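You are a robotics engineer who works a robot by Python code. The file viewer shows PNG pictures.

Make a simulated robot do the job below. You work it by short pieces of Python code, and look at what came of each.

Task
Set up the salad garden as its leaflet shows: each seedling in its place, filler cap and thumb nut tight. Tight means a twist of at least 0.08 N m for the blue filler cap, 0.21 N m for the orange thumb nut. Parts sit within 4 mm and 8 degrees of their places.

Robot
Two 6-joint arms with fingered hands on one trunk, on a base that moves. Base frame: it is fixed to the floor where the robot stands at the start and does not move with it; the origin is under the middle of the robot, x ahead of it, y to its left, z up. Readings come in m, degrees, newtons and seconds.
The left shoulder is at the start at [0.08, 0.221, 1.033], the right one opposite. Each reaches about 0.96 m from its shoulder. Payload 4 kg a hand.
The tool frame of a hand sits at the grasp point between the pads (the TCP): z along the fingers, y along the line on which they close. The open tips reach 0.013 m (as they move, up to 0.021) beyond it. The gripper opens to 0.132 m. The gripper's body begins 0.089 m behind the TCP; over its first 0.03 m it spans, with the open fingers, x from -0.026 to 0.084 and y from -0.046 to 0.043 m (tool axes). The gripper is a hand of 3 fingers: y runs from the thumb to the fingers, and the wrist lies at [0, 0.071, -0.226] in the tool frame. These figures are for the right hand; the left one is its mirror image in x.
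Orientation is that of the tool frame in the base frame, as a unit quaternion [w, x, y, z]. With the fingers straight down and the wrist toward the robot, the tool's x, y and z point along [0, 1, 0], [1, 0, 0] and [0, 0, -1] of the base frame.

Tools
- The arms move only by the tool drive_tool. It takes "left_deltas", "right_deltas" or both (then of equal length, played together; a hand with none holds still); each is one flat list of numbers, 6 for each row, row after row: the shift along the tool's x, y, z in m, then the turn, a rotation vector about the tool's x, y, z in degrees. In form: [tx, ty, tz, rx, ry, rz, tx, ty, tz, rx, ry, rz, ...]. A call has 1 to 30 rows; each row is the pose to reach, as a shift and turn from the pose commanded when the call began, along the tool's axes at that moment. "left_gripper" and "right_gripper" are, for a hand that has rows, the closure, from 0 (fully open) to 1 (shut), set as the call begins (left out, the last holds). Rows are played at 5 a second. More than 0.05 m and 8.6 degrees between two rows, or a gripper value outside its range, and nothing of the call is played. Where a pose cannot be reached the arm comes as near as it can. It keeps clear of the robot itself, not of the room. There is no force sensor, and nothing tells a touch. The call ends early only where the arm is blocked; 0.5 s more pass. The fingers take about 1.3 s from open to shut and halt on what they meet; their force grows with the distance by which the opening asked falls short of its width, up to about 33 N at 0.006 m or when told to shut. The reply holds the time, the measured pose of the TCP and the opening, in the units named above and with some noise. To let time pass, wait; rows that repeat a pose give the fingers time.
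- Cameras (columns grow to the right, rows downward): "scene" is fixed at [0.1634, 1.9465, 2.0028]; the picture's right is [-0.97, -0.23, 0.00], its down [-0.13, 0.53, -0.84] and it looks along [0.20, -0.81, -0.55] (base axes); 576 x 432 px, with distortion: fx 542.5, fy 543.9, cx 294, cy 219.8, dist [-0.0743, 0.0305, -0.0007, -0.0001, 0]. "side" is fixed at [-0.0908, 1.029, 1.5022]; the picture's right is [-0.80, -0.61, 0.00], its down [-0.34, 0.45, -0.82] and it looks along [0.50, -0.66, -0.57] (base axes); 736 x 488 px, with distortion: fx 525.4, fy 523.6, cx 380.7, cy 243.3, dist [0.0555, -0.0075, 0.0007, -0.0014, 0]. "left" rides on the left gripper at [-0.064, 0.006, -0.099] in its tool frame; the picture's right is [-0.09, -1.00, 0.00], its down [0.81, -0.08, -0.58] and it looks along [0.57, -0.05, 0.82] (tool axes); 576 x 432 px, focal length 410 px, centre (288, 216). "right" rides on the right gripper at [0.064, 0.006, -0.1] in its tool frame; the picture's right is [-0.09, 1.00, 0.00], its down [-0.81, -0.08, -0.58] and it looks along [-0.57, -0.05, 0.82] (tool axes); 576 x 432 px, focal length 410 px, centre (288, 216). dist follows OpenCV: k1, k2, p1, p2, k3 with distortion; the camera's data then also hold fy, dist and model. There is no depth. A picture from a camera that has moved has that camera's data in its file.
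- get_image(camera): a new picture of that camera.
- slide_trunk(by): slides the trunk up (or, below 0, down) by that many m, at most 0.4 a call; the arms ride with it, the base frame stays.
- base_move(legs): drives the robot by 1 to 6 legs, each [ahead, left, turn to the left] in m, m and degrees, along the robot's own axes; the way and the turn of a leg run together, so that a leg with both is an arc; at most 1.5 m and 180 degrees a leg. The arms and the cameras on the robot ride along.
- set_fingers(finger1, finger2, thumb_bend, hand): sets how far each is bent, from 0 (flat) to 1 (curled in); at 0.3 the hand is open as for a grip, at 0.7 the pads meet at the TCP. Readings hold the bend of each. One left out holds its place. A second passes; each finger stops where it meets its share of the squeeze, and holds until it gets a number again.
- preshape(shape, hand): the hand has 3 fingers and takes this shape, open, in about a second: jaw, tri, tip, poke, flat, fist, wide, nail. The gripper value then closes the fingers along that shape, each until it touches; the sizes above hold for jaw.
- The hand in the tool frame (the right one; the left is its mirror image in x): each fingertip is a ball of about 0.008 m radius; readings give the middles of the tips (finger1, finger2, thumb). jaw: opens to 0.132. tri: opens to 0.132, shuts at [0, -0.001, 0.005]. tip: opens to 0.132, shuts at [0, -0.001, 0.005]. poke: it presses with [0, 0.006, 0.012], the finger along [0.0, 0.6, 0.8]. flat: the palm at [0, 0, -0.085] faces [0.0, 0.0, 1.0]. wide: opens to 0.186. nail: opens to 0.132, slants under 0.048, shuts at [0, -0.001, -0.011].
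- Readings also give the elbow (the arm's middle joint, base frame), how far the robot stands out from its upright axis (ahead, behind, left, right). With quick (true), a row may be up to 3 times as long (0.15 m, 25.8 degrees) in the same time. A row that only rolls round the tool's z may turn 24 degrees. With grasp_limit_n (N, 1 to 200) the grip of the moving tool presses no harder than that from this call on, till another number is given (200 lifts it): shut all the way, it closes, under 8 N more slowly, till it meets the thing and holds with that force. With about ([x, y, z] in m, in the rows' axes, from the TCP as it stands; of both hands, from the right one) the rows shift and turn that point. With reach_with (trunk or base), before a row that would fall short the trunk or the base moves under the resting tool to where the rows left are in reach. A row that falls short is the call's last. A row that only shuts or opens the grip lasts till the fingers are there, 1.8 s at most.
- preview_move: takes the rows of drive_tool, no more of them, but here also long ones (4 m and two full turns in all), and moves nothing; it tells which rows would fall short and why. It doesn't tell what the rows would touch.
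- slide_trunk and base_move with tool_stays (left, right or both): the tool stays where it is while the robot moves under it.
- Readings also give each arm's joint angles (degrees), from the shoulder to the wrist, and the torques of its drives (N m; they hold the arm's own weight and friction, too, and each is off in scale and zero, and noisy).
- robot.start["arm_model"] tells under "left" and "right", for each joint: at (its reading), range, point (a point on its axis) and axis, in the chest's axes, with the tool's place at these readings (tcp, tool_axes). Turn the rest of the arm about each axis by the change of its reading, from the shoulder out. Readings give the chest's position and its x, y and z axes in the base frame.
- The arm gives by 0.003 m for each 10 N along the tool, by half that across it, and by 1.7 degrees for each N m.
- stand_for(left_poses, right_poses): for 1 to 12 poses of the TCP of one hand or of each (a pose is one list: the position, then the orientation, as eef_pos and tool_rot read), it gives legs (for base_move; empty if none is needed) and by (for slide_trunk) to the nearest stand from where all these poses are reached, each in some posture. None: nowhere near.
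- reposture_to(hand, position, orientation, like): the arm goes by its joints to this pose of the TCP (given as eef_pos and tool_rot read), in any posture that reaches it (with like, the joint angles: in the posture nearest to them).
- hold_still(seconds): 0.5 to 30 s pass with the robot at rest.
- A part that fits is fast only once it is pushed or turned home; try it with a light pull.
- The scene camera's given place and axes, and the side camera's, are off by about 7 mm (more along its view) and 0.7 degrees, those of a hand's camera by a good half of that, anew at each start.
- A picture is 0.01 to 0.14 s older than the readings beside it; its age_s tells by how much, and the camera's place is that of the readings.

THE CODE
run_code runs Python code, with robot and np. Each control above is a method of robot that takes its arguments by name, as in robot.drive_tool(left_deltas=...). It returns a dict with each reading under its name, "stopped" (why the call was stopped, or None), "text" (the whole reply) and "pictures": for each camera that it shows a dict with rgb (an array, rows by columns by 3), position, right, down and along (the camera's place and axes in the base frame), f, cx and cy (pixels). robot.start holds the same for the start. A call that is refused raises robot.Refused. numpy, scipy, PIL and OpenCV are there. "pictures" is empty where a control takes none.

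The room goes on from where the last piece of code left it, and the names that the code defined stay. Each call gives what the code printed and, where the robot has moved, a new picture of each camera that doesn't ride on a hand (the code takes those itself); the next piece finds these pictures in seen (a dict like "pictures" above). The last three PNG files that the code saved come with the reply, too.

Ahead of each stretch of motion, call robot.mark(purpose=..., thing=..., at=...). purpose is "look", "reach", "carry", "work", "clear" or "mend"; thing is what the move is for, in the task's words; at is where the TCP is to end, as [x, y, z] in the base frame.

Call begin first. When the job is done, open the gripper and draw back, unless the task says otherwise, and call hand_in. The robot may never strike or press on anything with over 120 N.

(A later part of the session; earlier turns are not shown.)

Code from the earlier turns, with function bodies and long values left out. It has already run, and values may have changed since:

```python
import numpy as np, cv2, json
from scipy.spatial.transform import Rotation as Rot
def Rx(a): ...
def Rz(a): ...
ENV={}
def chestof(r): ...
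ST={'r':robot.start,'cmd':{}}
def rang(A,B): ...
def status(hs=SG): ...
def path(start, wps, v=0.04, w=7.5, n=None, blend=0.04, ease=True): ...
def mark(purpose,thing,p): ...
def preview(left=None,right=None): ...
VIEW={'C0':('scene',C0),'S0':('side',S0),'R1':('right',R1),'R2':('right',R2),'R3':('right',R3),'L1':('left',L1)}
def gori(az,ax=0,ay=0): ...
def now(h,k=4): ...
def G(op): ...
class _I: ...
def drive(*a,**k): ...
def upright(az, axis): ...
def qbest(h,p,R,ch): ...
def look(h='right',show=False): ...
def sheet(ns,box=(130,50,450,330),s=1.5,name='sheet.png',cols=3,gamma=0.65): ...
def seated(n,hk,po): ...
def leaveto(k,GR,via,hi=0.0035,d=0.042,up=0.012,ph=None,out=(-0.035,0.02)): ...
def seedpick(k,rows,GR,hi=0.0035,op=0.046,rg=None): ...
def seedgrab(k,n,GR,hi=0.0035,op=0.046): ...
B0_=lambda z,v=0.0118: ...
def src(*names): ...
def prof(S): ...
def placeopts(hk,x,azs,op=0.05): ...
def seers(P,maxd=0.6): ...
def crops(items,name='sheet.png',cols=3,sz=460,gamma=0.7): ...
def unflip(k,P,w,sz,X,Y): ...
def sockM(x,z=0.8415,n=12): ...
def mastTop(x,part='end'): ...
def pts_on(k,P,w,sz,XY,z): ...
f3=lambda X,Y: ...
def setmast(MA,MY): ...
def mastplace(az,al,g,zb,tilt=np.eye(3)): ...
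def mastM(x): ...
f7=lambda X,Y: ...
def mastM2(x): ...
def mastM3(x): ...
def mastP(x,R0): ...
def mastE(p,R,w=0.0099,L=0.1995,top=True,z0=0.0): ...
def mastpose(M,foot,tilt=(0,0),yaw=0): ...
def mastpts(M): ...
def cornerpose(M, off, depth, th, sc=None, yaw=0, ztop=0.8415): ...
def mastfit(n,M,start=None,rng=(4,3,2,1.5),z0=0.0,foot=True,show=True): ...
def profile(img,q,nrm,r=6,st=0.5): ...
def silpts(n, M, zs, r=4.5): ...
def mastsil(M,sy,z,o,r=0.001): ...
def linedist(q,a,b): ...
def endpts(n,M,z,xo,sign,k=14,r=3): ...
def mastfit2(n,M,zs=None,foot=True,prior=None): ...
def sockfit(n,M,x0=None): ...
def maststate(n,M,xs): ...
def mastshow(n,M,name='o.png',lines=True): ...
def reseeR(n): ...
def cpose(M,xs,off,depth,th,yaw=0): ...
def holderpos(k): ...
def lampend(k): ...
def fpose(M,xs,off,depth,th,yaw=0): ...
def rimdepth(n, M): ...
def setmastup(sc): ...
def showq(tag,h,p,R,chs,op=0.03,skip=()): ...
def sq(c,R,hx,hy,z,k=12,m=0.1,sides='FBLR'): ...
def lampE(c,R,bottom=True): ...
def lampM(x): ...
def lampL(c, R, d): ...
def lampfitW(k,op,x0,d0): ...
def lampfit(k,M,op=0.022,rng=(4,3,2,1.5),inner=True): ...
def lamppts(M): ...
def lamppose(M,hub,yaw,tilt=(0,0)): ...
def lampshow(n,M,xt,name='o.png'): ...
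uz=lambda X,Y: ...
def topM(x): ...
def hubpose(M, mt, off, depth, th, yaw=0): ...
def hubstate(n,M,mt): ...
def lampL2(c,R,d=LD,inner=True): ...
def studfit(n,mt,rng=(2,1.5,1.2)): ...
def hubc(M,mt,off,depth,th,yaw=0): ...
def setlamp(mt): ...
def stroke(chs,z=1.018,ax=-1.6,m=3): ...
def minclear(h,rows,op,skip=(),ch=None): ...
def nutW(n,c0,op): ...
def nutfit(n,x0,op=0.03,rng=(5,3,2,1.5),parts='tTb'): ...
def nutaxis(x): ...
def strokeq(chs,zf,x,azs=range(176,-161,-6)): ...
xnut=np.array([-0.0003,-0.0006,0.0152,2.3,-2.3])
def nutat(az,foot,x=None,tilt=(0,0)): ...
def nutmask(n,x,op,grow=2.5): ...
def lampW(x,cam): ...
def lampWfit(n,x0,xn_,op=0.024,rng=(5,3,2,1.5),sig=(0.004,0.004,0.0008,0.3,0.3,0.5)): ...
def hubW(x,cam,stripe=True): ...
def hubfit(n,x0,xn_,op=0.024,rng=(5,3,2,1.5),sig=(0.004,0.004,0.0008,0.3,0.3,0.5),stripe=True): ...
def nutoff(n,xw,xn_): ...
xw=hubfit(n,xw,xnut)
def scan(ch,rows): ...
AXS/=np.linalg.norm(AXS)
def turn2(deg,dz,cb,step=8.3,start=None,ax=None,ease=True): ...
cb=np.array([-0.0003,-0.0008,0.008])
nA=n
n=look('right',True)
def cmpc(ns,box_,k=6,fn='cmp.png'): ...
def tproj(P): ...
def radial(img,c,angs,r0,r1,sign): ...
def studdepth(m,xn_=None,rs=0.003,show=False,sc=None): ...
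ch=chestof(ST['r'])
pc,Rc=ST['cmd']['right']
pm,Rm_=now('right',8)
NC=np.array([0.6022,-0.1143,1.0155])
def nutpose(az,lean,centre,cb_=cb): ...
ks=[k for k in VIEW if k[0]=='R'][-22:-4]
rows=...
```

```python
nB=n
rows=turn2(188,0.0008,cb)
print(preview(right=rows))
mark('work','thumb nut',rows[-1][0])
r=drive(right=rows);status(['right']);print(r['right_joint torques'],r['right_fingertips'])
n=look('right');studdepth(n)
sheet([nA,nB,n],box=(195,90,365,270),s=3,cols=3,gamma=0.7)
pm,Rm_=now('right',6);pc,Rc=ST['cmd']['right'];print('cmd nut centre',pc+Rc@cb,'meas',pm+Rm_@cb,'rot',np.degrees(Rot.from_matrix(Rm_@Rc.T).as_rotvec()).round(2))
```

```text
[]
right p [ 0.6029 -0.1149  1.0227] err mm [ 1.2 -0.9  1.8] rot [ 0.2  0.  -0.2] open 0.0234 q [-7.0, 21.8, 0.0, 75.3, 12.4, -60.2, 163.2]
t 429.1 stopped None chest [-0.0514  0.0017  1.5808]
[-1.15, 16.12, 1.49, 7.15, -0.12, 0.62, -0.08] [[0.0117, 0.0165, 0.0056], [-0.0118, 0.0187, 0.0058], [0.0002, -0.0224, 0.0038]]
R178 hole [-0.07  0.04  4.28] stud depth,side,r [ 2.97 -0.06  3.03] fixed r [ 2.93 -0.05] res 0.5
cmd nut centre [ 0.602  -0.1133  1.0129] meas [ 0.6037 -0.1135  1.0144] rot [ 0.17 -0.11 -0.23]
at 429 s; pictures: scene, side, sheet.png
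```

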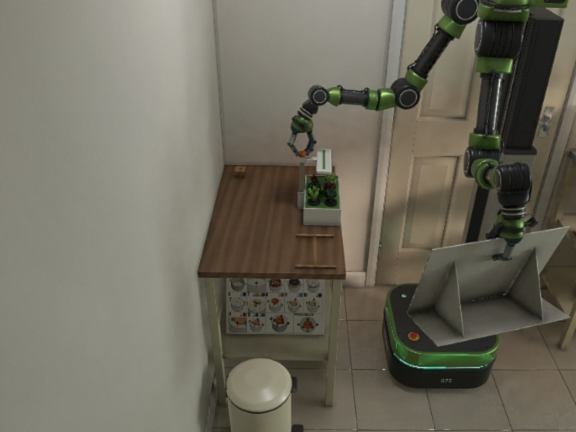

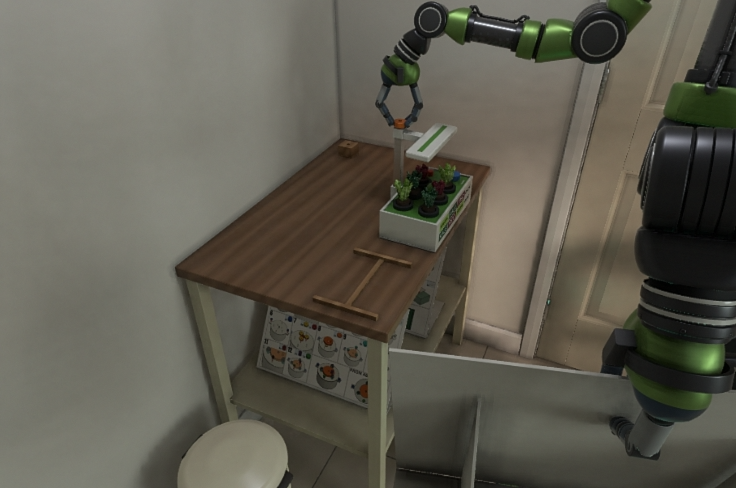

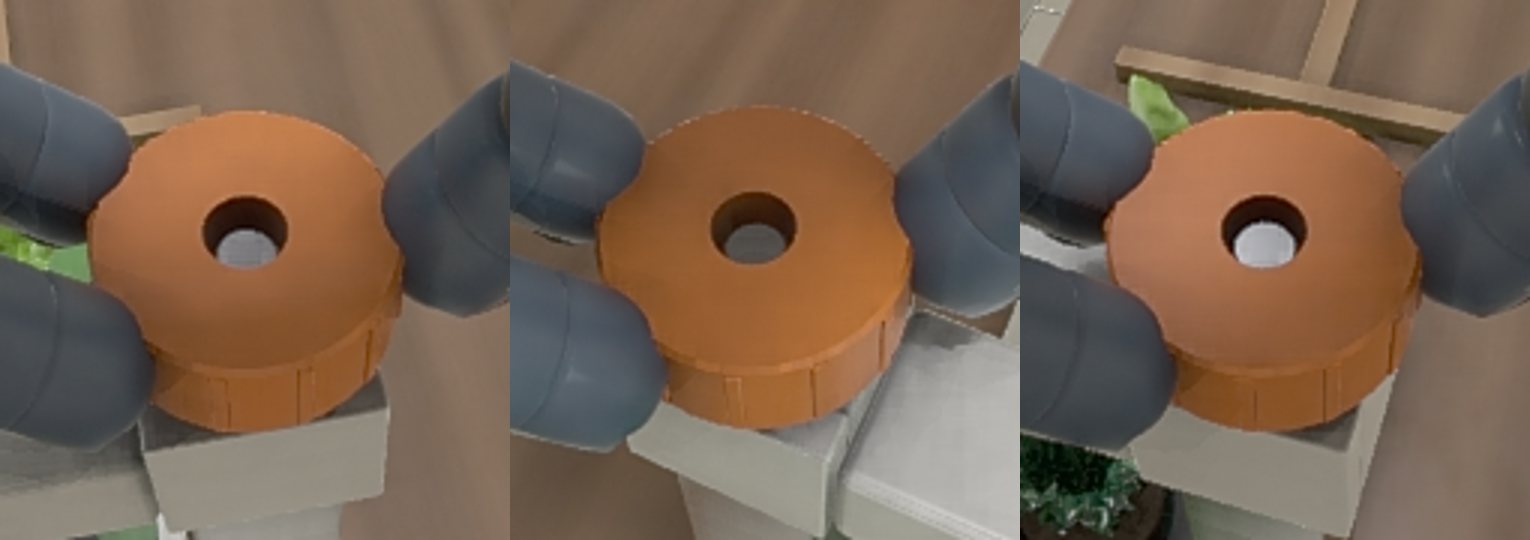

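```python
ch=chestof(ST['r']);pc,Rc=ST['cmd']['right']
print(nutaxis(xnut),Rc[:,2])
RAX=Rot.from_rotvec(np.cross([0,0,1.],AXS)).as_matrix()
def coax(az,centre,cz=0.008,lean=0): R=RAX@gori(az)@Rx(lean);return np.array(centre)-R@[0,0,cz],R
def scanrows(rows,ch):
    qs=[qbest('right',p,R,ch) for p,R in rows]
    if any(q is None for q in qs): return 'unreach',sum(q is None for q in qs)
    qs=np.array(qs);return 'J4min',qs[:,3].min().round(1),'J6min',qs[:,5].min().round(1),'J7',qs[[0,-1],6].round(0)
for z in(1.0145,1.013,1.011,1.009):
    print(z,scanrows([coax(a,[0.603,-0.1142,z]) for a in np.linspace(176,-157,60)],ch))
un=[(pc,Rc@Rz(-a)) for a in np.linspace(0,333,21)]
print('roll only',scanrows(un,ch),preview(right=un))
def azof(R): return np.degrees(np.arctan2(R[1,1],R[0,1]))
print([round(azof(R)) for p,R in un])
src('drive');import inspect
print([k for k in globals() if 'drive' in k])
```

```text
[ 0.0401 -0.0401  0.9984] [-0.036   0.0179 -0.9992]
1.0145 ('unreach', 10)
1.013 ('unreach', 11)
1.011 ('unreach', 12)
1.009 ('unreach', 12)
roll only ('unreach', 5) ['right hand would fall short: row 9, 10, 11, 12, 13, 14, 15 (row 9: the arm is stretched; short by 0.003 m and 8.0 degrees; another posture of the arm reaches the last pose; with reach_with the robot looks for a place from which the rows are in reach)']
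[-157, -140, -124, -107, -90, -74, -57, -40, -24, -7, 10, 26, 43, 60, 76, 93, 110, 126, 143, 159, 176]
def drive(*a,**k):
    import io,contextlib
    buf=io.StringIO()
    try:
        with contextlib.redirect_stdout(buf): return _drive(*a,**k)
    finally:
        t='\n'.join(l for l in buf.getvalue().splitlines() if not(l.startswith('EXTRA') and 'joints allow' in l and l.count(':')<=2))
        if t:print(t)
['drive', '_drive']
at 429 s; pictures: scene, side
```

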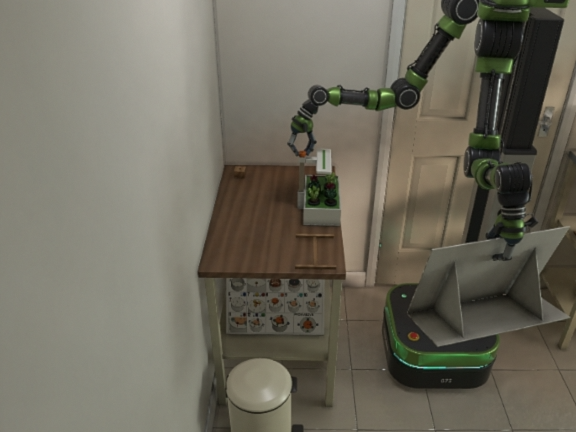

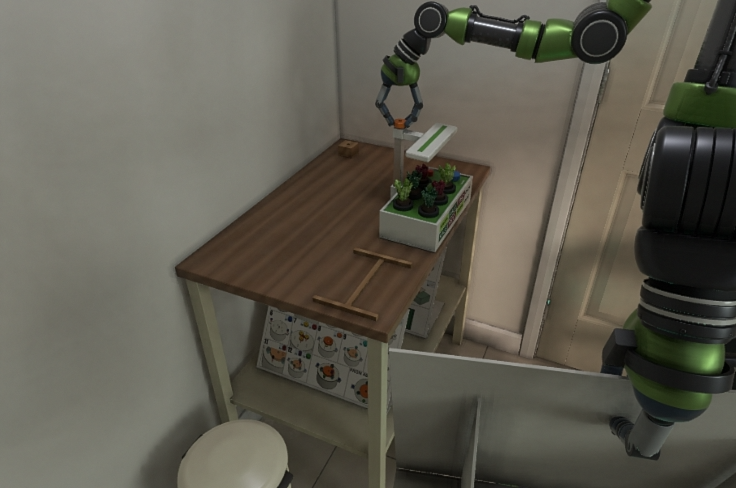

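```python
cb=np.array([-0.0003,-0.0008,0.0075]);LEAN=-1.0
NC=np.array([0.6025,-0.114,1.0143])
def unwind(NC,az1=176,step=19,hold=1):
    pc,Rc=ST['cmd']['right'];az0=azof(Rc)
    pm_,R0=nutpose(5,LEAN,NC,cb);pm_=NC+[0,0,0.009]
    Rr=lambda az:R0@Rz(-(az-5))
    pe,Re=nutpose(az1,LEAN,NC,cb)
    a,b=az0+11,az1-11
    A=path((pc,Rc),[(pm_,Rr(a))],n=2,ease=False)
    k=int(np.ceil((b-a)/step))+1;wt=np.ones(k);wt[0]=wt[-1]=0.7
    B=[(pm_,Rr(a+(b-a)*s)) for s in np.cumsum(wt)/wt.sum()]
    Cc=path((pm_,Rr(b)),[(pe,Re)],n=2,ease=False)
    return [(pc,Rc)]*hold+A+B+Cc
un=unwind(NC)
print(len(un),[round(azof(R)) for p,R in un],[round(rang(un[i][1],un[i+1][1]),1) for i in range(len(un)-1)])
print(scanrows(un,ch),preview(right=un),minclear('right',un[1:],0.056,skip=('stud','spig')))
st=turn2(333,-0.0011,cb,start=un[-1]);print(scanrows(st,ch),len(st))
```

```text
23 [-157, -151, -146, -133, -115, -98, -80, -62, -44, -26, -8, 10, 28, 45, 63, 81, 99, 117, 135, 152, 165, 171, 176] [np.float64(6.6), np.float64(6.6), np.float64(12.5), np.float64(17.9), np.float64(17.9), np.float64(17.9), np.float64(17.9), np.float64(17.9), np.float64(17.9), np.float64(17.9), np.float64(17.9), np.float64(17.9), np.float64(17.9), np.float64(17.9), np.float64(17.9), np.float64(17.9), np.float64(17.9), np.float64(17.9), np.float64(17.9), np.float64(12.5), np.float64(6.8), np.float64(6.8)]
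('J4min', np.float64(26.2), 'J6min', np.float64(-112.5), 'J7', array([ 163., -162.])) [] ((0.009, 'larm', 'finger', 1, 23), 3)
('J4min', np.float64(25.0), 'J6min', np.float64(-112.6), 'J7', array([-157.,  163.])) 42
at 429 s; pictures: scene, side
```

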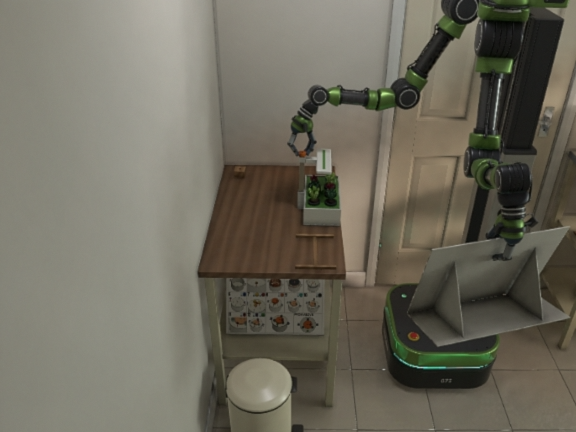

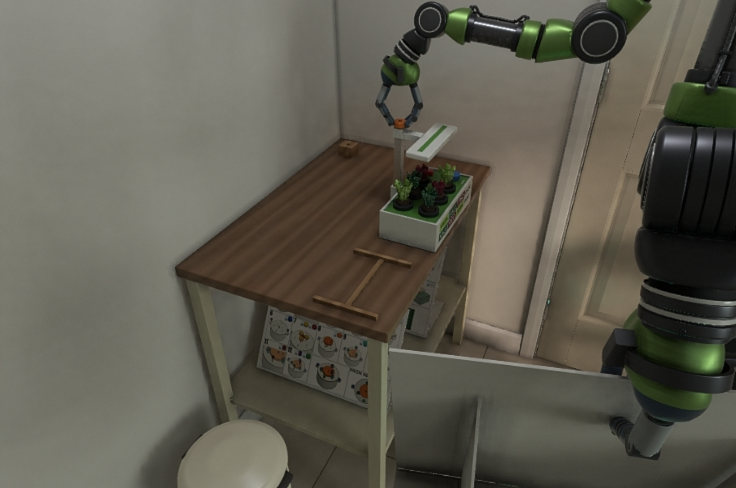

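```python
mark('reach','thumb nut',un[-1][0])
r=drive(right=un,rg=G(0.056));status(['right']);print(r['right_fingertips'])
n=look('right',True);xn4,pw,zw=nutfit(n,np.array([-0.0003,-0.0008,0.0135,2.3,-2.3]),op=0.056,rng=(8,5,3,2,1.5));studdepth(n,xn4,sc=0.003)
```

```text
right p [ 0.602  -0.1141  1.0218] err mm [ 0.1  0.5 -0. ] rot [ 0.2 -0.3 -0.1] open 0.0559 q [-10.0, 21.3, 0.0, 76.2, -8.1, -60.2, -162.2]
t 435.3 stopped None chest [-0.0507  0.0017  1.5808]
[[0.012, 0.0362, 0.0049], [-0.012, 0.0359, 0.0052], [-0.0002, -0.0366, 0.0038]]
fit n 134 / 144 med px 0.24 p85 0.85 x [ 0.0001 -0.0009  0.0143  2.6688 -2.6499]
nut [ 0.0001 -0.0009  0.0143  2.6688 -2.6499] foot [ 0.602  -0.1131  1.008 ] tilt [-0.7 -0.2] tips r,h [(np.float64(38.7), np.float64(10.5)), (np.float64(38.2), np.float64(11.3)), (np.float64(36.1), np.float64(8.8))]
R179 hole [-0.35  0.04  4.28] stud depth,side,r [3.25 0.03 3.06] fixed r [3.14 0.04] res 0.29
at 435 s; pictures: scene, side, last.png
```

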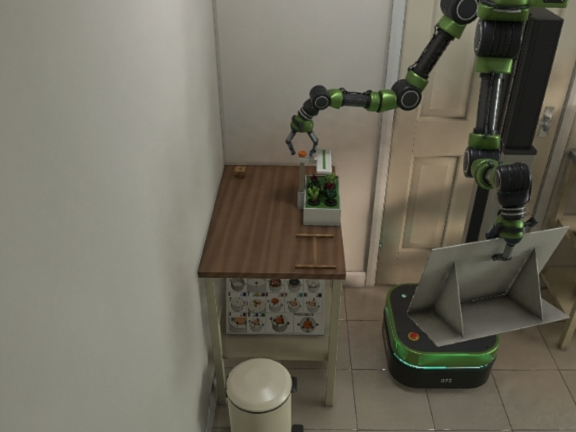

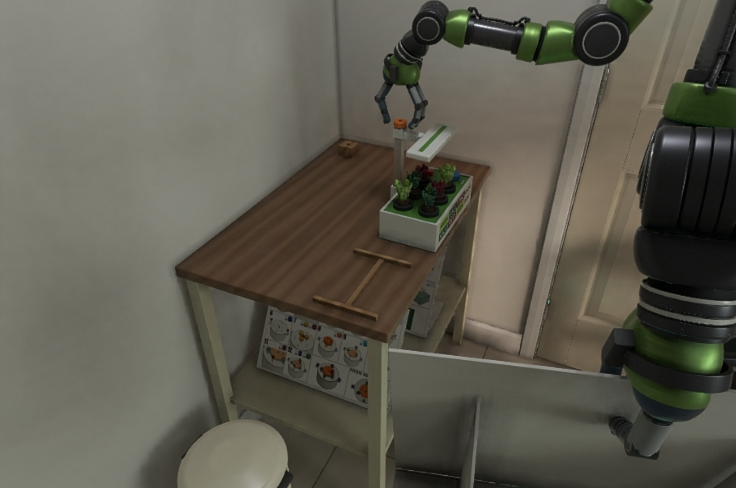

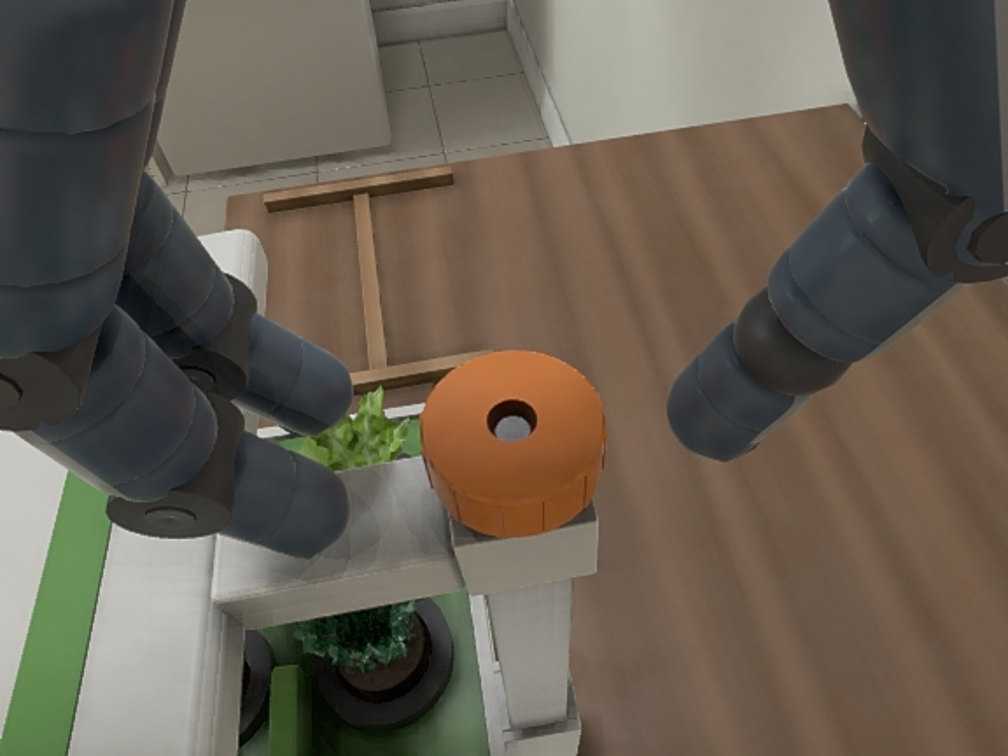

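```python
def stroke(deg=333,N=8,low=0.001,dz=-0.0011,shift=(0,0,0)):
    pc,Rc=ST['cmd']['right'];pl=(pc-AXS*low+np.array(shift),Rc)
    d1=min(deg,125)
    s1=turn2(d1,dz*d1/333,cb,start=pl);s2=turn2(deg-d1,dz*(deg-d1)/333,cb,start=s1[-1]) if deg>d1 else []
    b=preview(right=[pl]+s1+s2);assert not b,b
    mark('work','thumb nut',(s1+s2)[-1][0])
    r=drive(right=[pl,pl]+s1,rg=1.0,grasp_limit_n=N);status(['right']);print(r['right_joint torques'],r['right_fingertips'])
    n1=look('right');d=studdepth(n1,xn4,sc=0.002);ns=[n1]
    assert not r['stopped']
    if s2:
        r=drive(right=s2);status(['right']);print(r['right_joint torques'],r['right_fingertips'])
        n2=look('right');studdepth(n2,xn4,sc=0.002);ns.append(n2)
    pm,Rm_=now('right',6);pc,Rc=ST['cmd']['right'];print('cmd nut centre',pc+Rc@cb,'meas',pm+Rm_@cb,'rot',np.degrees(Rot.from_matrix(Rm_@Rc.T).as_rotvec()).round(2))
    return ns
n0=n;ns=stroke();n=ns[-1]
sheet([n0]+ns,box=(195,90,365,270),s=3,cols=3,gamma=0.7)
```

```text
right p [ 0.6028 -0.1138  1.0202] err mm [ 0.6 -0.5 -0.2] rot [ 0.1 -0.  -0.1] open 0.0235 q [-13.5, 41.6, 0.0, 42.5, -24.0, -111.0, -38.5]
t 439.6 stopped None chest [-0.0501  0.0015  1.5808]
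[-0.72, 22.67, 2.3, 7.33, -0.38, -0.28, 0.05] [[0.0119, 0.018, 0.0046], [-0.0114, 0.0184, 0.0056], [0.0003, -0.0227, 0.0033]]
R180 hole [-2.22  0.27  4.43] stud depth,side,r [2.84 0.05 3.09] fixed r [2.7  0.05] res 0.38
right p [ 0.6033 -0.1151  1.0202] err mm [ 1.  -0.4  0.5] rot [ 0.1 -0.2 -0.6] open 0.0234 q [-6.9, 22.3, 0.0, 74.3, 12.3, -60.5, 163.6]
t 445.4 stopped None chest [-0.05    0.0019  1.5794]
[-1.42, 18.72, 1.9, 8.59, -0.05, 0.73, 0.0] [[0.0119, 0.018, 0.0046], [-0.0114, 0.0184, 0.0056], [0.0003, -0.0227, 0.0033]]
R181 hole [-2.22  0.06  4.34] stud depth,side,r [ 2.16 -0.    3.12] fixed r [ 1.94 -0.01] res 0.42
cmd nut centre [ 0.6025 -0.114   1.0122] meas [ 0.603  -0.1143  1.0129] rot [ 0.13 -0.07 -0.52]
at 445 s; pictures: scene, side, sheet.png
```

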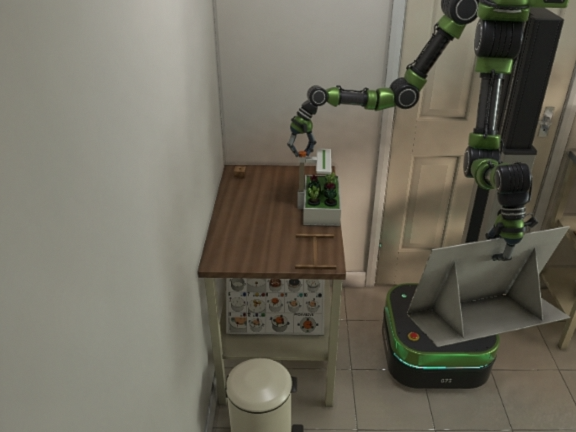

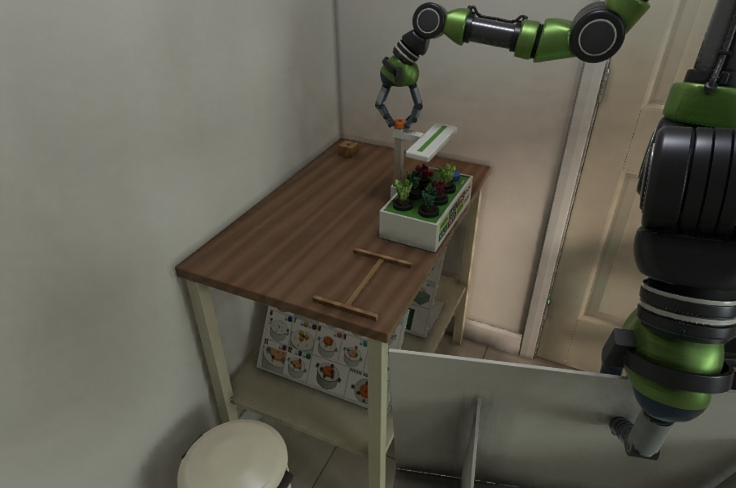

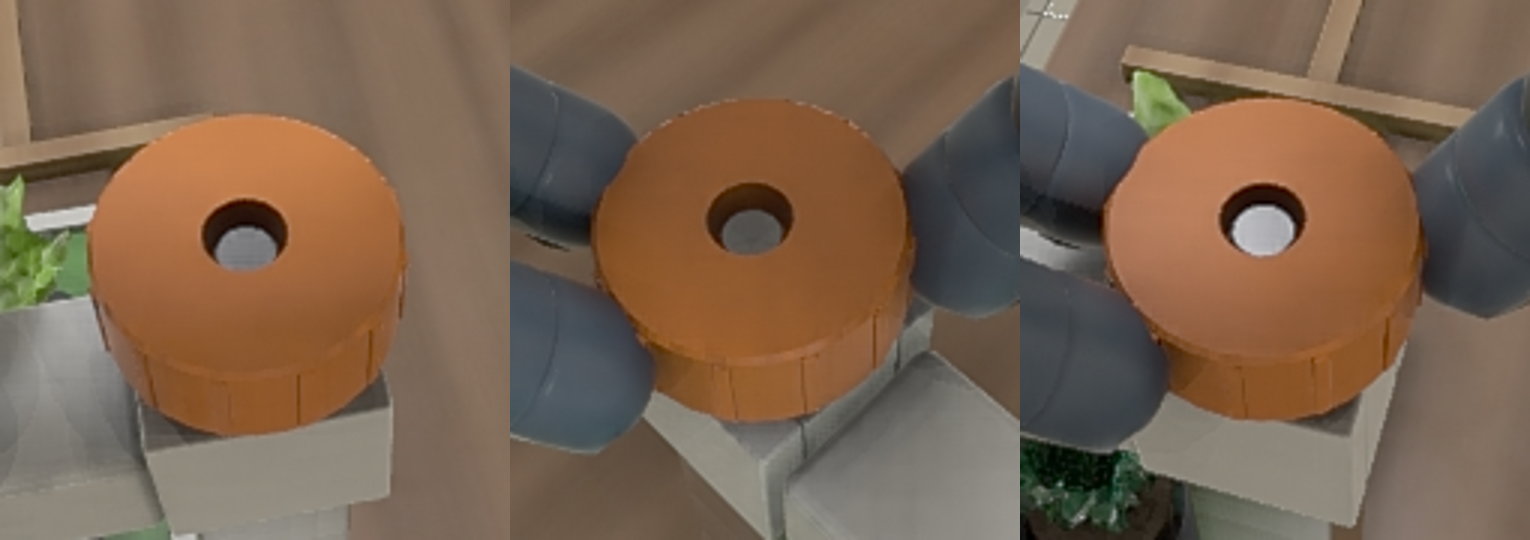

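```python
xn5,pw,zw=nutfit(n,np.array([-0.0005,-0.0008,0.012,2.6,-2.6]),op=0.024)
NC=np.array([0.6025,-0.114,1.0130]);un=unwind(NC);assert not preview(right=un)
mark('reach','thumb nut',un[-1][0])
r=drive(right=un,rg=G(0.052));status(['right'])
n=look('right',True);xn4,pw,zw=nutfit(n,np.array([-0.0003,-0.0008,0.0135,2.3,-2.3]),op=0.052,rng=(8,5,3,2,1.5));studdepth(n,xn4,sc=0.002)
xw2=hubfit(n,xw,xn4,op=0.052);d,ht=nutoff(n,xw2,xn4);print(xw2,ht)
```

```text
fit n 100 / 108 med px 0.26 p85 0.87 x [-0.0009 -0.0007  0.0128  2.6183 -2.1879]
nut [-0.0009 -0.0007  0.0128  2.6183 -2.1879] foot [ 0.6024 -0.1136  1.0076] tilt [-0.4 -0.1] tips r,h [(np.float64(22.6), np.float64(8.6)), (np.float64(21.4), np.float64(8.5)), (np.float64(22.4), np.float64(8.5))]
right p [ 0.6031 -0.1166  1.0201] err mm [ 1.1 -2.  -0.4] rot [ 0.4 -0.4 -0.5] open 0.0512 q [-9.6, 21.4, 0.0, 75.7, -7.9, -59.7, -162.3]
t 452.4 stopped None chest [-0.0501  0.002   1.5793]
fit n 127 / 144 med px 0.24 p85 0.72 x [-0.0027  0.0002  0.0138  2.3817 -2.6307]
nut [-0.0027  0.0002  0.0138  2.3817 -2.6307] foot [ 0.6025 -0.1132  1.0064] tilt [-0.3 -0.2] tips r,h [(np.float64(37.0), np.float64(9.3)), (np.float64(34.5), np.float64(11.3)), (np.float64(35.7), np.float64(8.3))]
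R182 hole [-0.38  0.06  4.26] stud depth,side,r [2.18 0.03 3.08] fixed r [2.05 0.02] res 0.45
fit n 61 / 86 med px 0.21 p85 0.42 x [ 0.6028 -0.1136  0.979  -1.1056 -2.1884 -0.2483]
nut foot from the stud axis, above the hub, mm [ 0.7 -0.   3.9] tilt [-0.3 -0.2]
[ 0.6028 -0.1136  0.979  -1.1056 -2.1884 -0.2483] [ 0.6019 -0.1132  1.0025]
at 452 s; pictures: scene, side, last.png
```

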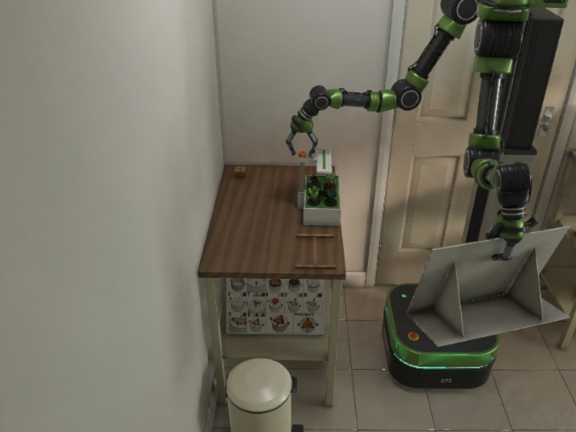

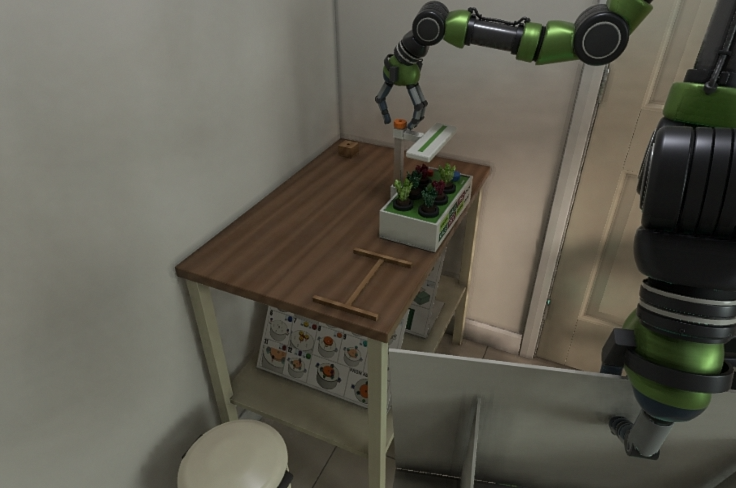

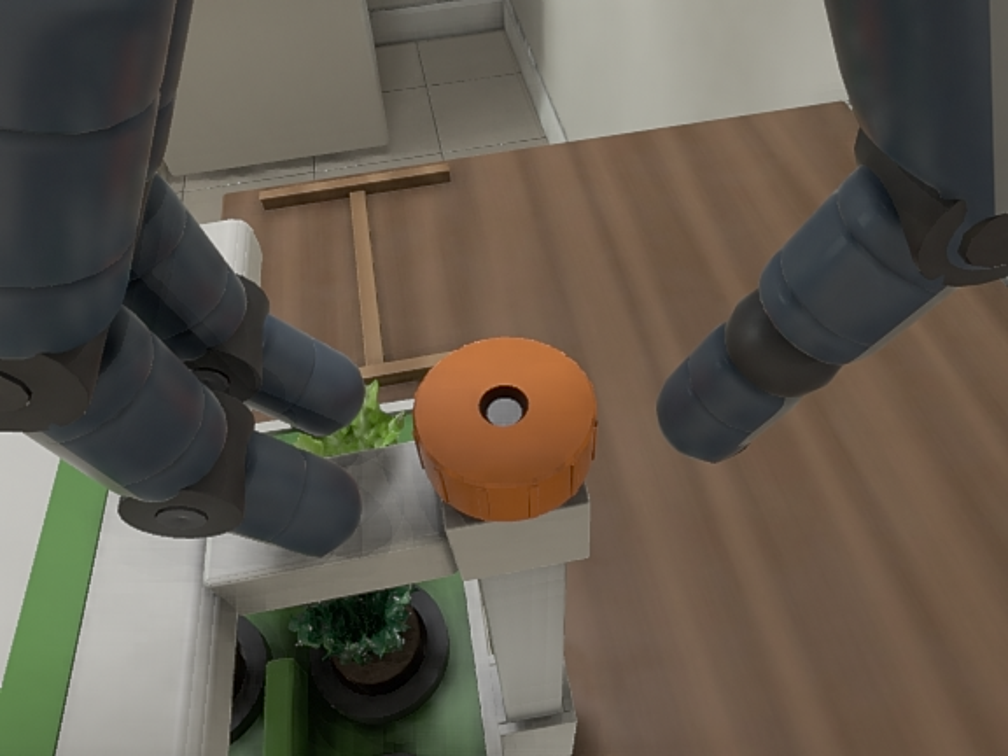

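```python
def centre(xn_,foot=0.0135):
    ST['cmd']['right']=now('right',8);pc,Rc=ST['cmd']['right']
    want=cb+nutaxis(xnut)*(foot-cb[2]);return Rc@(xn_[:3]-want)
sh=centre(xn4);print(sh,ST['cmd']['right'][0]+sh+ST['cmd']['right'][1]@cb)
n0=n;ns=stroke(low=0,shift=sh);n=ns[-1]
sheet([n0]+ns,box=(195,90,365,270),s=3,cols=3,gamma=0.7)
```

```text
[-0.0011  0.0027 -0.0001] [ 0.6025 -0.1133  1.0124]
right p [ 0.6043 -0.1143  1.0193] err mm [ 2.2 -1.7 -0.2] rot [-0.5  0.2 -0. ] open 0.0252 q [-13.9, 42.7, 0.0, 40.2, -24.5, -110.7, -37.5]
t 456.7 stopped None chest [-0.0503  0.001   1.5802]
[-2.05, 21.0, 2.28, 7.41, 0.06, -0.63, -0.38] [[0.0124, 0.0174, 0.0052], [-0.0114, 0.0155, 0.005], [0.0005, -0.0232, 0.0024]]
R183 hole [ 1.01 -0.27  4.35] stud depth,side,r [ 2.13 -1.25  2.97] fixed r [ 1.12 -0.31] res 8.67
right p [ 0.6016 -0.1138  1.0194] err mm [-0.7  0.3  0.6] rot [-0.2 -0.3  0.2] open 0.0231 q [-7.1, 22.0, 0.0, 74.7, 12.4, -60.4, 163.3]
t 463.3 stopped None chest [-0.0493  0.0017  1.5796]
[-1.79, 17.97, 2.02, 8.78, 0.02, 0.75, 0.07] [[0.0124, 0.0174, 0.0052], [-0.0114, 0.0155, 0.005], [-0.0001, -0.0242, 0.004]]
R184 hole [-0.04 -0.78  4.2 ] stud depth,side,r [4.3  1.27 4.6 ] fixed r [2.19 0.56] res 3.32
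cmd nut centre [ 0.6025 -0.1133  1.0113] meas [ 0.6019 -0.1126  1.0115] rot [-0.26 -0.16  0.23]
at 463 s; pictures: scene, side, sheet.png
```

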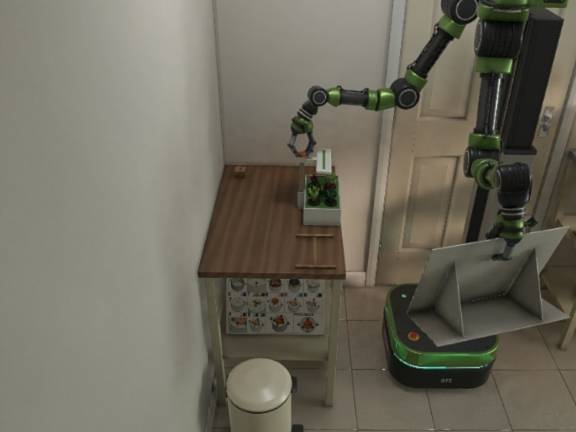

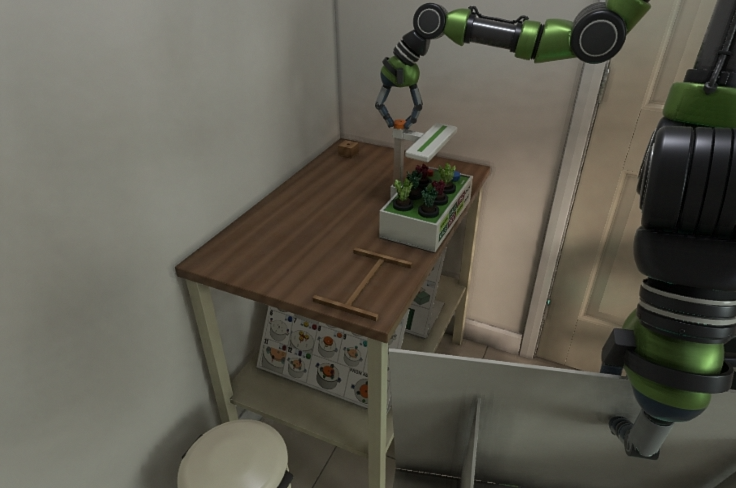

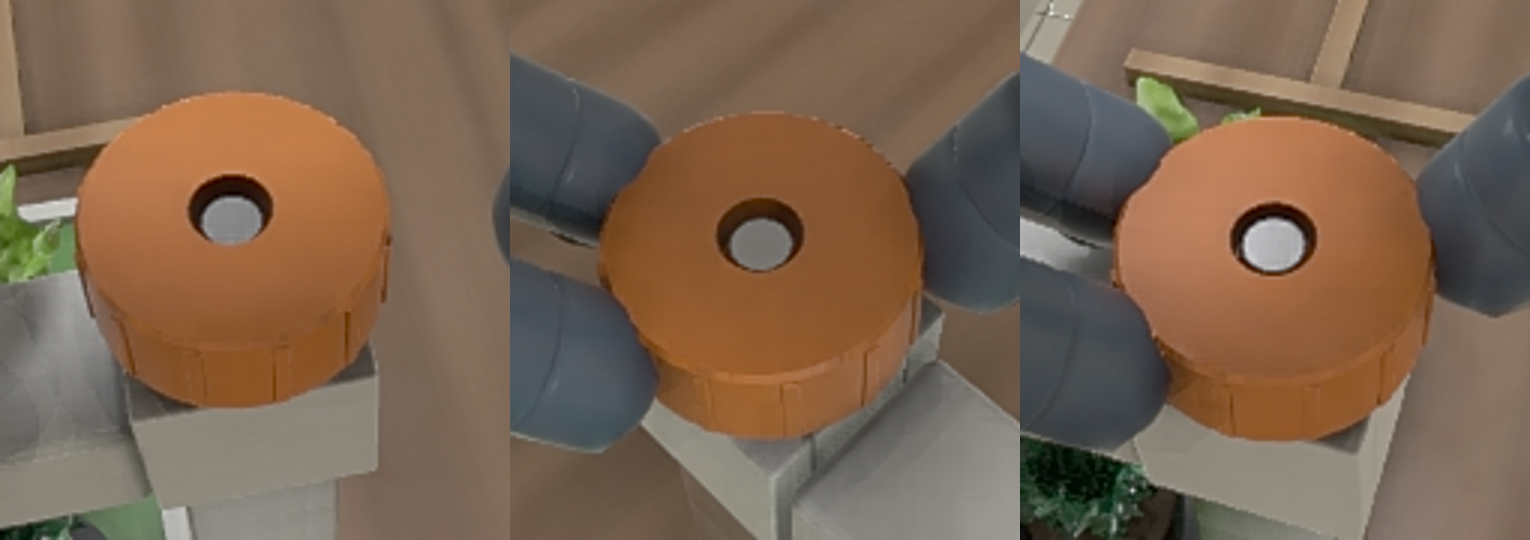

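```python
for m in ns:
    xn5,pw,zw=nutfit(m,np.array([0.0,-0.001,0.0135,2.6,-2.6]),op=0.024);studdepth(m,xn5,sc=0.0012,show=True)
    xw2=hubfit(m,xw,xn5,op=0.024);d,ht=nutoff(m,xw2,xn5)
```

```text
fit n 99 / 106 med px 0.4 p85 0.86 x [ 0.0018 -0.0013  0.012   2.4757 -5.938 ]
nut [ 0.0018 -0.0013  0.012   2.4757 -5.938 ] foot [ 0.6028 -0.1127  1.0067] tilt [ 1.4 -2.3] tips r,h [(np.float64(21.6), np.float64(6.5)), (np.float64(20.6), np.float64(9.0)), (np.float64(23.2), np.float64(7.2))]
R183 hole [-0.6  0.1  4.3] stud depth,side,r [1.81 0.04 3.03] fixed r [1.76 0.05] res 0.29
fit n 29 / 107 med px 0.08 p85 0.2 x [ 0.6039 -0.1133  0.9811 -0.3548 -2.3819 -0.5395]
nut foot from the stud axis, above the hub, mm [-0.   0.4  2.1] tilt [ 1.4 -2.3]
fit n 102 / 106 med px 0.2 p85 0.77 x [ 0.0011 -0.0016  0.0135  2.3963 -2.2313]
nut [ 0.0011 -0.0016  0.0135  2.3963 -2.2313] foot [ 0.603  -0.1135  1.0054] tilt [-0.4 -0. ] tips r,h [(np.float64(22.0), np.float64(8.6)), (np.float64(20.7), np.float64(9.7)), (np.float64(23.0), np.float64(8.6))]
R184 hole [-0.33  0.02  4.24] stud depth,side,r [ 1.1  -0.    3.07] fixed r [ 0.96 -0.  ] res 0.3
fit n 63 / 77 med px 0.12 p85 0.29 x [ 0.6036 -0.1143  0.9802 -0.7123 -2.6119 -0.9357]
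nut foot from the stud axis, above the hub, mm [0.5 0.5 1.8] tilt [-0.4 -0. ]
at 463 s; pictures: z.png
```

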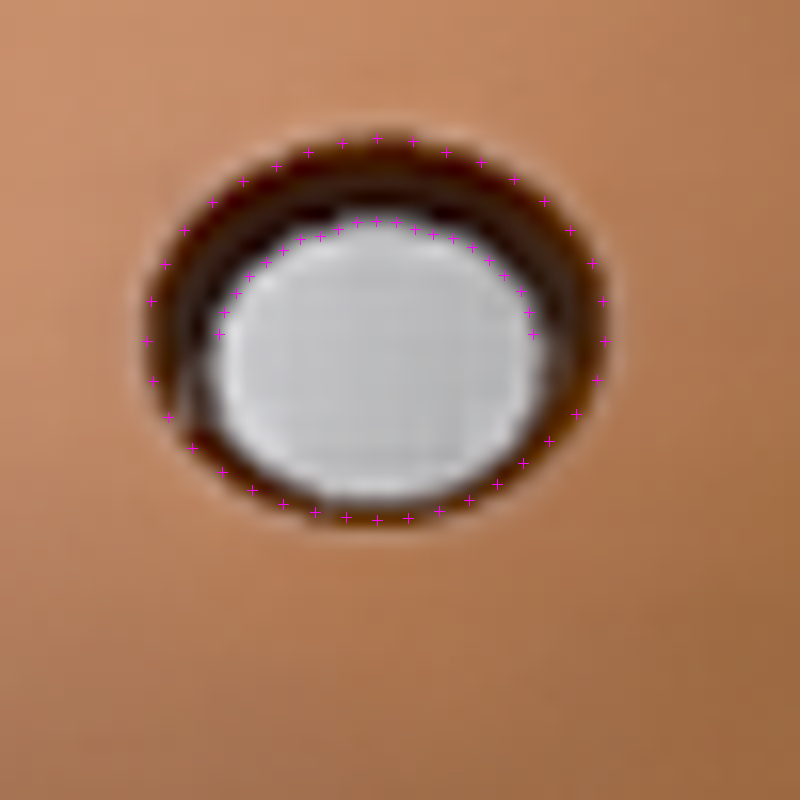

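```python
pc,Rc=ST['cmd']['right'];NC=pc+Rc@cb+[0,0,0.0002];print(NC)
un=unwind(NC);assert not preview(right=un)
mark('reach','thumb nut',un[-1][0])
r=drive(right=un,rg=G(0.052));status(['right'])
n=look('right',True);xn4,pw,zw=nutfit(n,np.array([-0.0003,-0.0008,0.0135,2.3,-2.3]),op=0.052,rng=(8,5,3,2,1.5));studdepth(n,xn4,sc=0.001)
xw2=hubfit(n,xw,xn4,op=0.052);d,ht=nutoff(n,xw2,xn4);print(xw2,ht)
```

```text
[ 0.6025 -0.1133  1.0115]
right p [ 0.6011 -0.1127  1.0206] err mm [-0.9  1.1  1.6] rot [-0.2 -0.2  0.2] open 0.0508 q [-10.3, 21.5, 0.0, 75.5, -8.4, -59.9, -162.3]
t 469.5 stopped None chest [-0.0496  0.0018  1.5797]
fit n 124 / 144 med px 0.26 p85 0.78 x [ 0.0014 -0.0012  0.0139  3.0171 -2.6819]
nut [ 0.0014 -0.0012  0.0139  3.0171 -2.6819] foot [ 0.6039 -0.1135  1.0059] tilt [-0.9  0.3] tips r,h [(np.float64(35.9), np.float64(9.1)), (np.float64(36.9), np.float64(10.5)), (np.float64(34.6), np.float64(8.9))]
R185 hole [-0.39  0.13  4.24] stud depth,side,r [1.15 0.02 3.06] fixed r [1.03 0.03] res 0.34
fit n 59 / 84 med px 0.2 p85 0.46 x [ 0.6042 -0.1138  0.9796 -1.0076 -2.3462 -0.349 ]
nut foot from the stud axis, above the hub, mm [ 0.6 -0.1  2.8] tilt [-0.9  0.3]
[ 0.6042 -0.1138  0.9796 -1.0076 -2.3462 -0.349 ] [ 0.6033 -0.1134  1.003 ]
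at 470 s; pictures: scene, side, last.png
```

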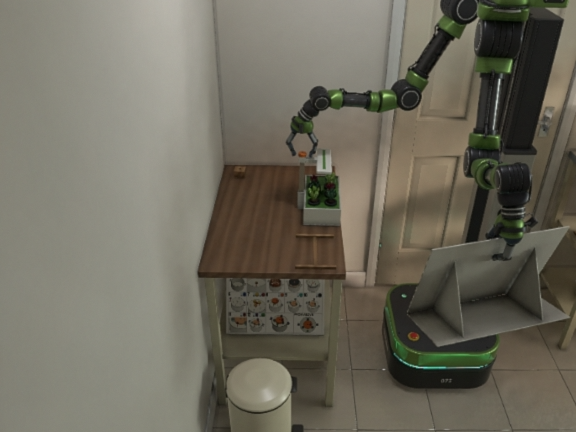

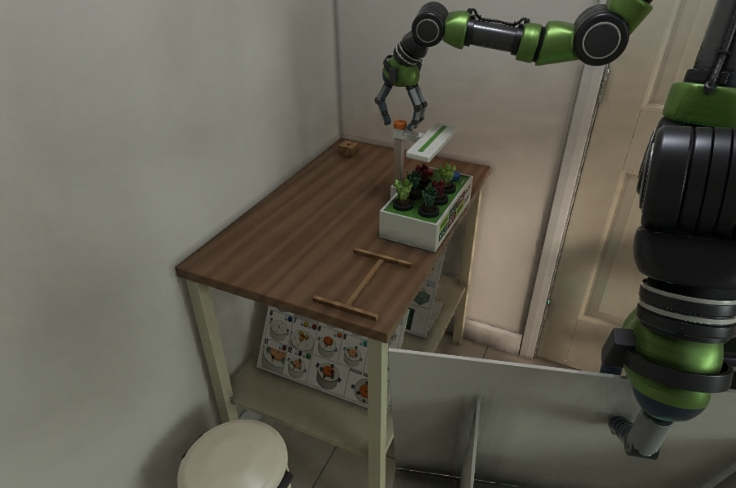

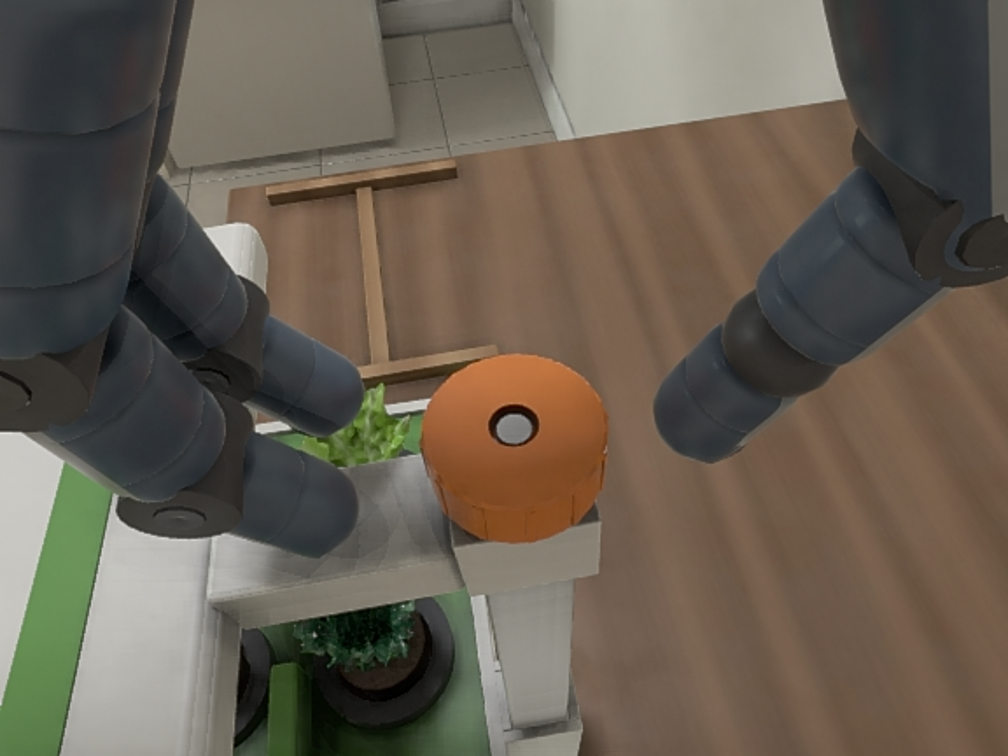

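```python
def stroke(deg=125,N=8,dz=None,shift=(0,0,0),close=True):
    pc,Rc=ST['cmd']['right'];pl=(pc+np.array(shift),Rc)
    s1=turn2(deg,-0.00125*deg/360 if dz is None else dz,cb,start=pl)
    b=preview(right=[pl]+s1);assert not b,b
    mark('work','thumb nut',s1[-1][0])
    r=drive(right=[pl,pl]+s1,rg=1.0,grasp_limit_n=N) if close else drive(right=s1)
    status(['right']);print(r['right_joint torques'],r['right_fingertips'])
    m=look('right')
    try:
        x,pw,zw=nutfit(m,np.array([0.0,-0.001,0.0135,2.6,-2.6]),op=0.024);studdepth(m,x,sc=stroke.sc)
        xw2=hubfit(m,xw,x,op=0.024);nutoff(m,xw2,x)
    except Exception as e: print(e)
    pm,Rm_=now('right',6);pc,Rc=ST['cmd']['right'];print('cmd nut centre',pc+Rc@cb,'meas',pm+Rm_@cb,'rot',np.degrees(Rot.from_matrix(Rm_@Rc.T).as_rotvec()).round(2))
    return m
stroke.sc=0.0006
pc,Rc=ST['cmd']['right'];sh=0.5*Rc@(xn4[:3]-np.array([-0.0001,-0.001,0.0135]));print(sh)
n0=n;n1=stroke(shift=sh)
sheet([n0,n1],box=(195,90,365,270),s=4,cols=2,gamma=0.7)
```

```text
[ 0.     -0.0007 -0.0002]
right p [ 0.6033 -0.1127  1.0184] err mm [1.2 0.6 0.1] rot [-0.1  0.3 -0.1] open 0.023 q [-13.7, 42.4, 0.0, 40.7, -23.9, -110.6, -38.2]
t 475.2 stopped None chest [-0.0484  0.0014  1.5797]
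[-2.35, 21.2, 1.78, 6.2, 0.35, -0.73, -0.4] [[0.0122, 0.0177, 0.0056], [-0.0115, 0.0155, 0.0052], [-0.0003, -0.0233, 0.003]]
fit n 93 / 106 med px 0.24 p85 0.61 x [-0.0003 -0.0017  0.0139  3.9201 -1.6734]
nut [-0.0003 -0.0017  0.0139  3.9201 -1.6734] foot [ 0.6028 -0.1132  1.005 ] tilt [-0.8  0.7] tips r,h [(np.float64(22.7), np.float64(9.2)), (np.float64(19.8), np.float64(10.2)), (np.float64(22.3), np.float64(9.4))]
R186 hole [-0.43  0.35  4.38] stud depth,side,r [0.69 0.06 3.08] fixed r [0.55 0.07] res 0.43
fit n 25 / 101 med px 0.11 p85 0.16 x [ 0.6038 -0.1135  0.98   -0.9962 -2.347  -0.5969]
nut foot from the stud axis, above the hub, mm [-0.  -0.1  1.5] tilt [-0.8  0.7]
cmd nut centre [ 0.6025 -0.114   1.0108] meas [ 0.6028 -0.1127  1.0114] rot [-0.02  0.29 -0.1 ]
at 475 s; pictures: scene, side, sheet.png
```

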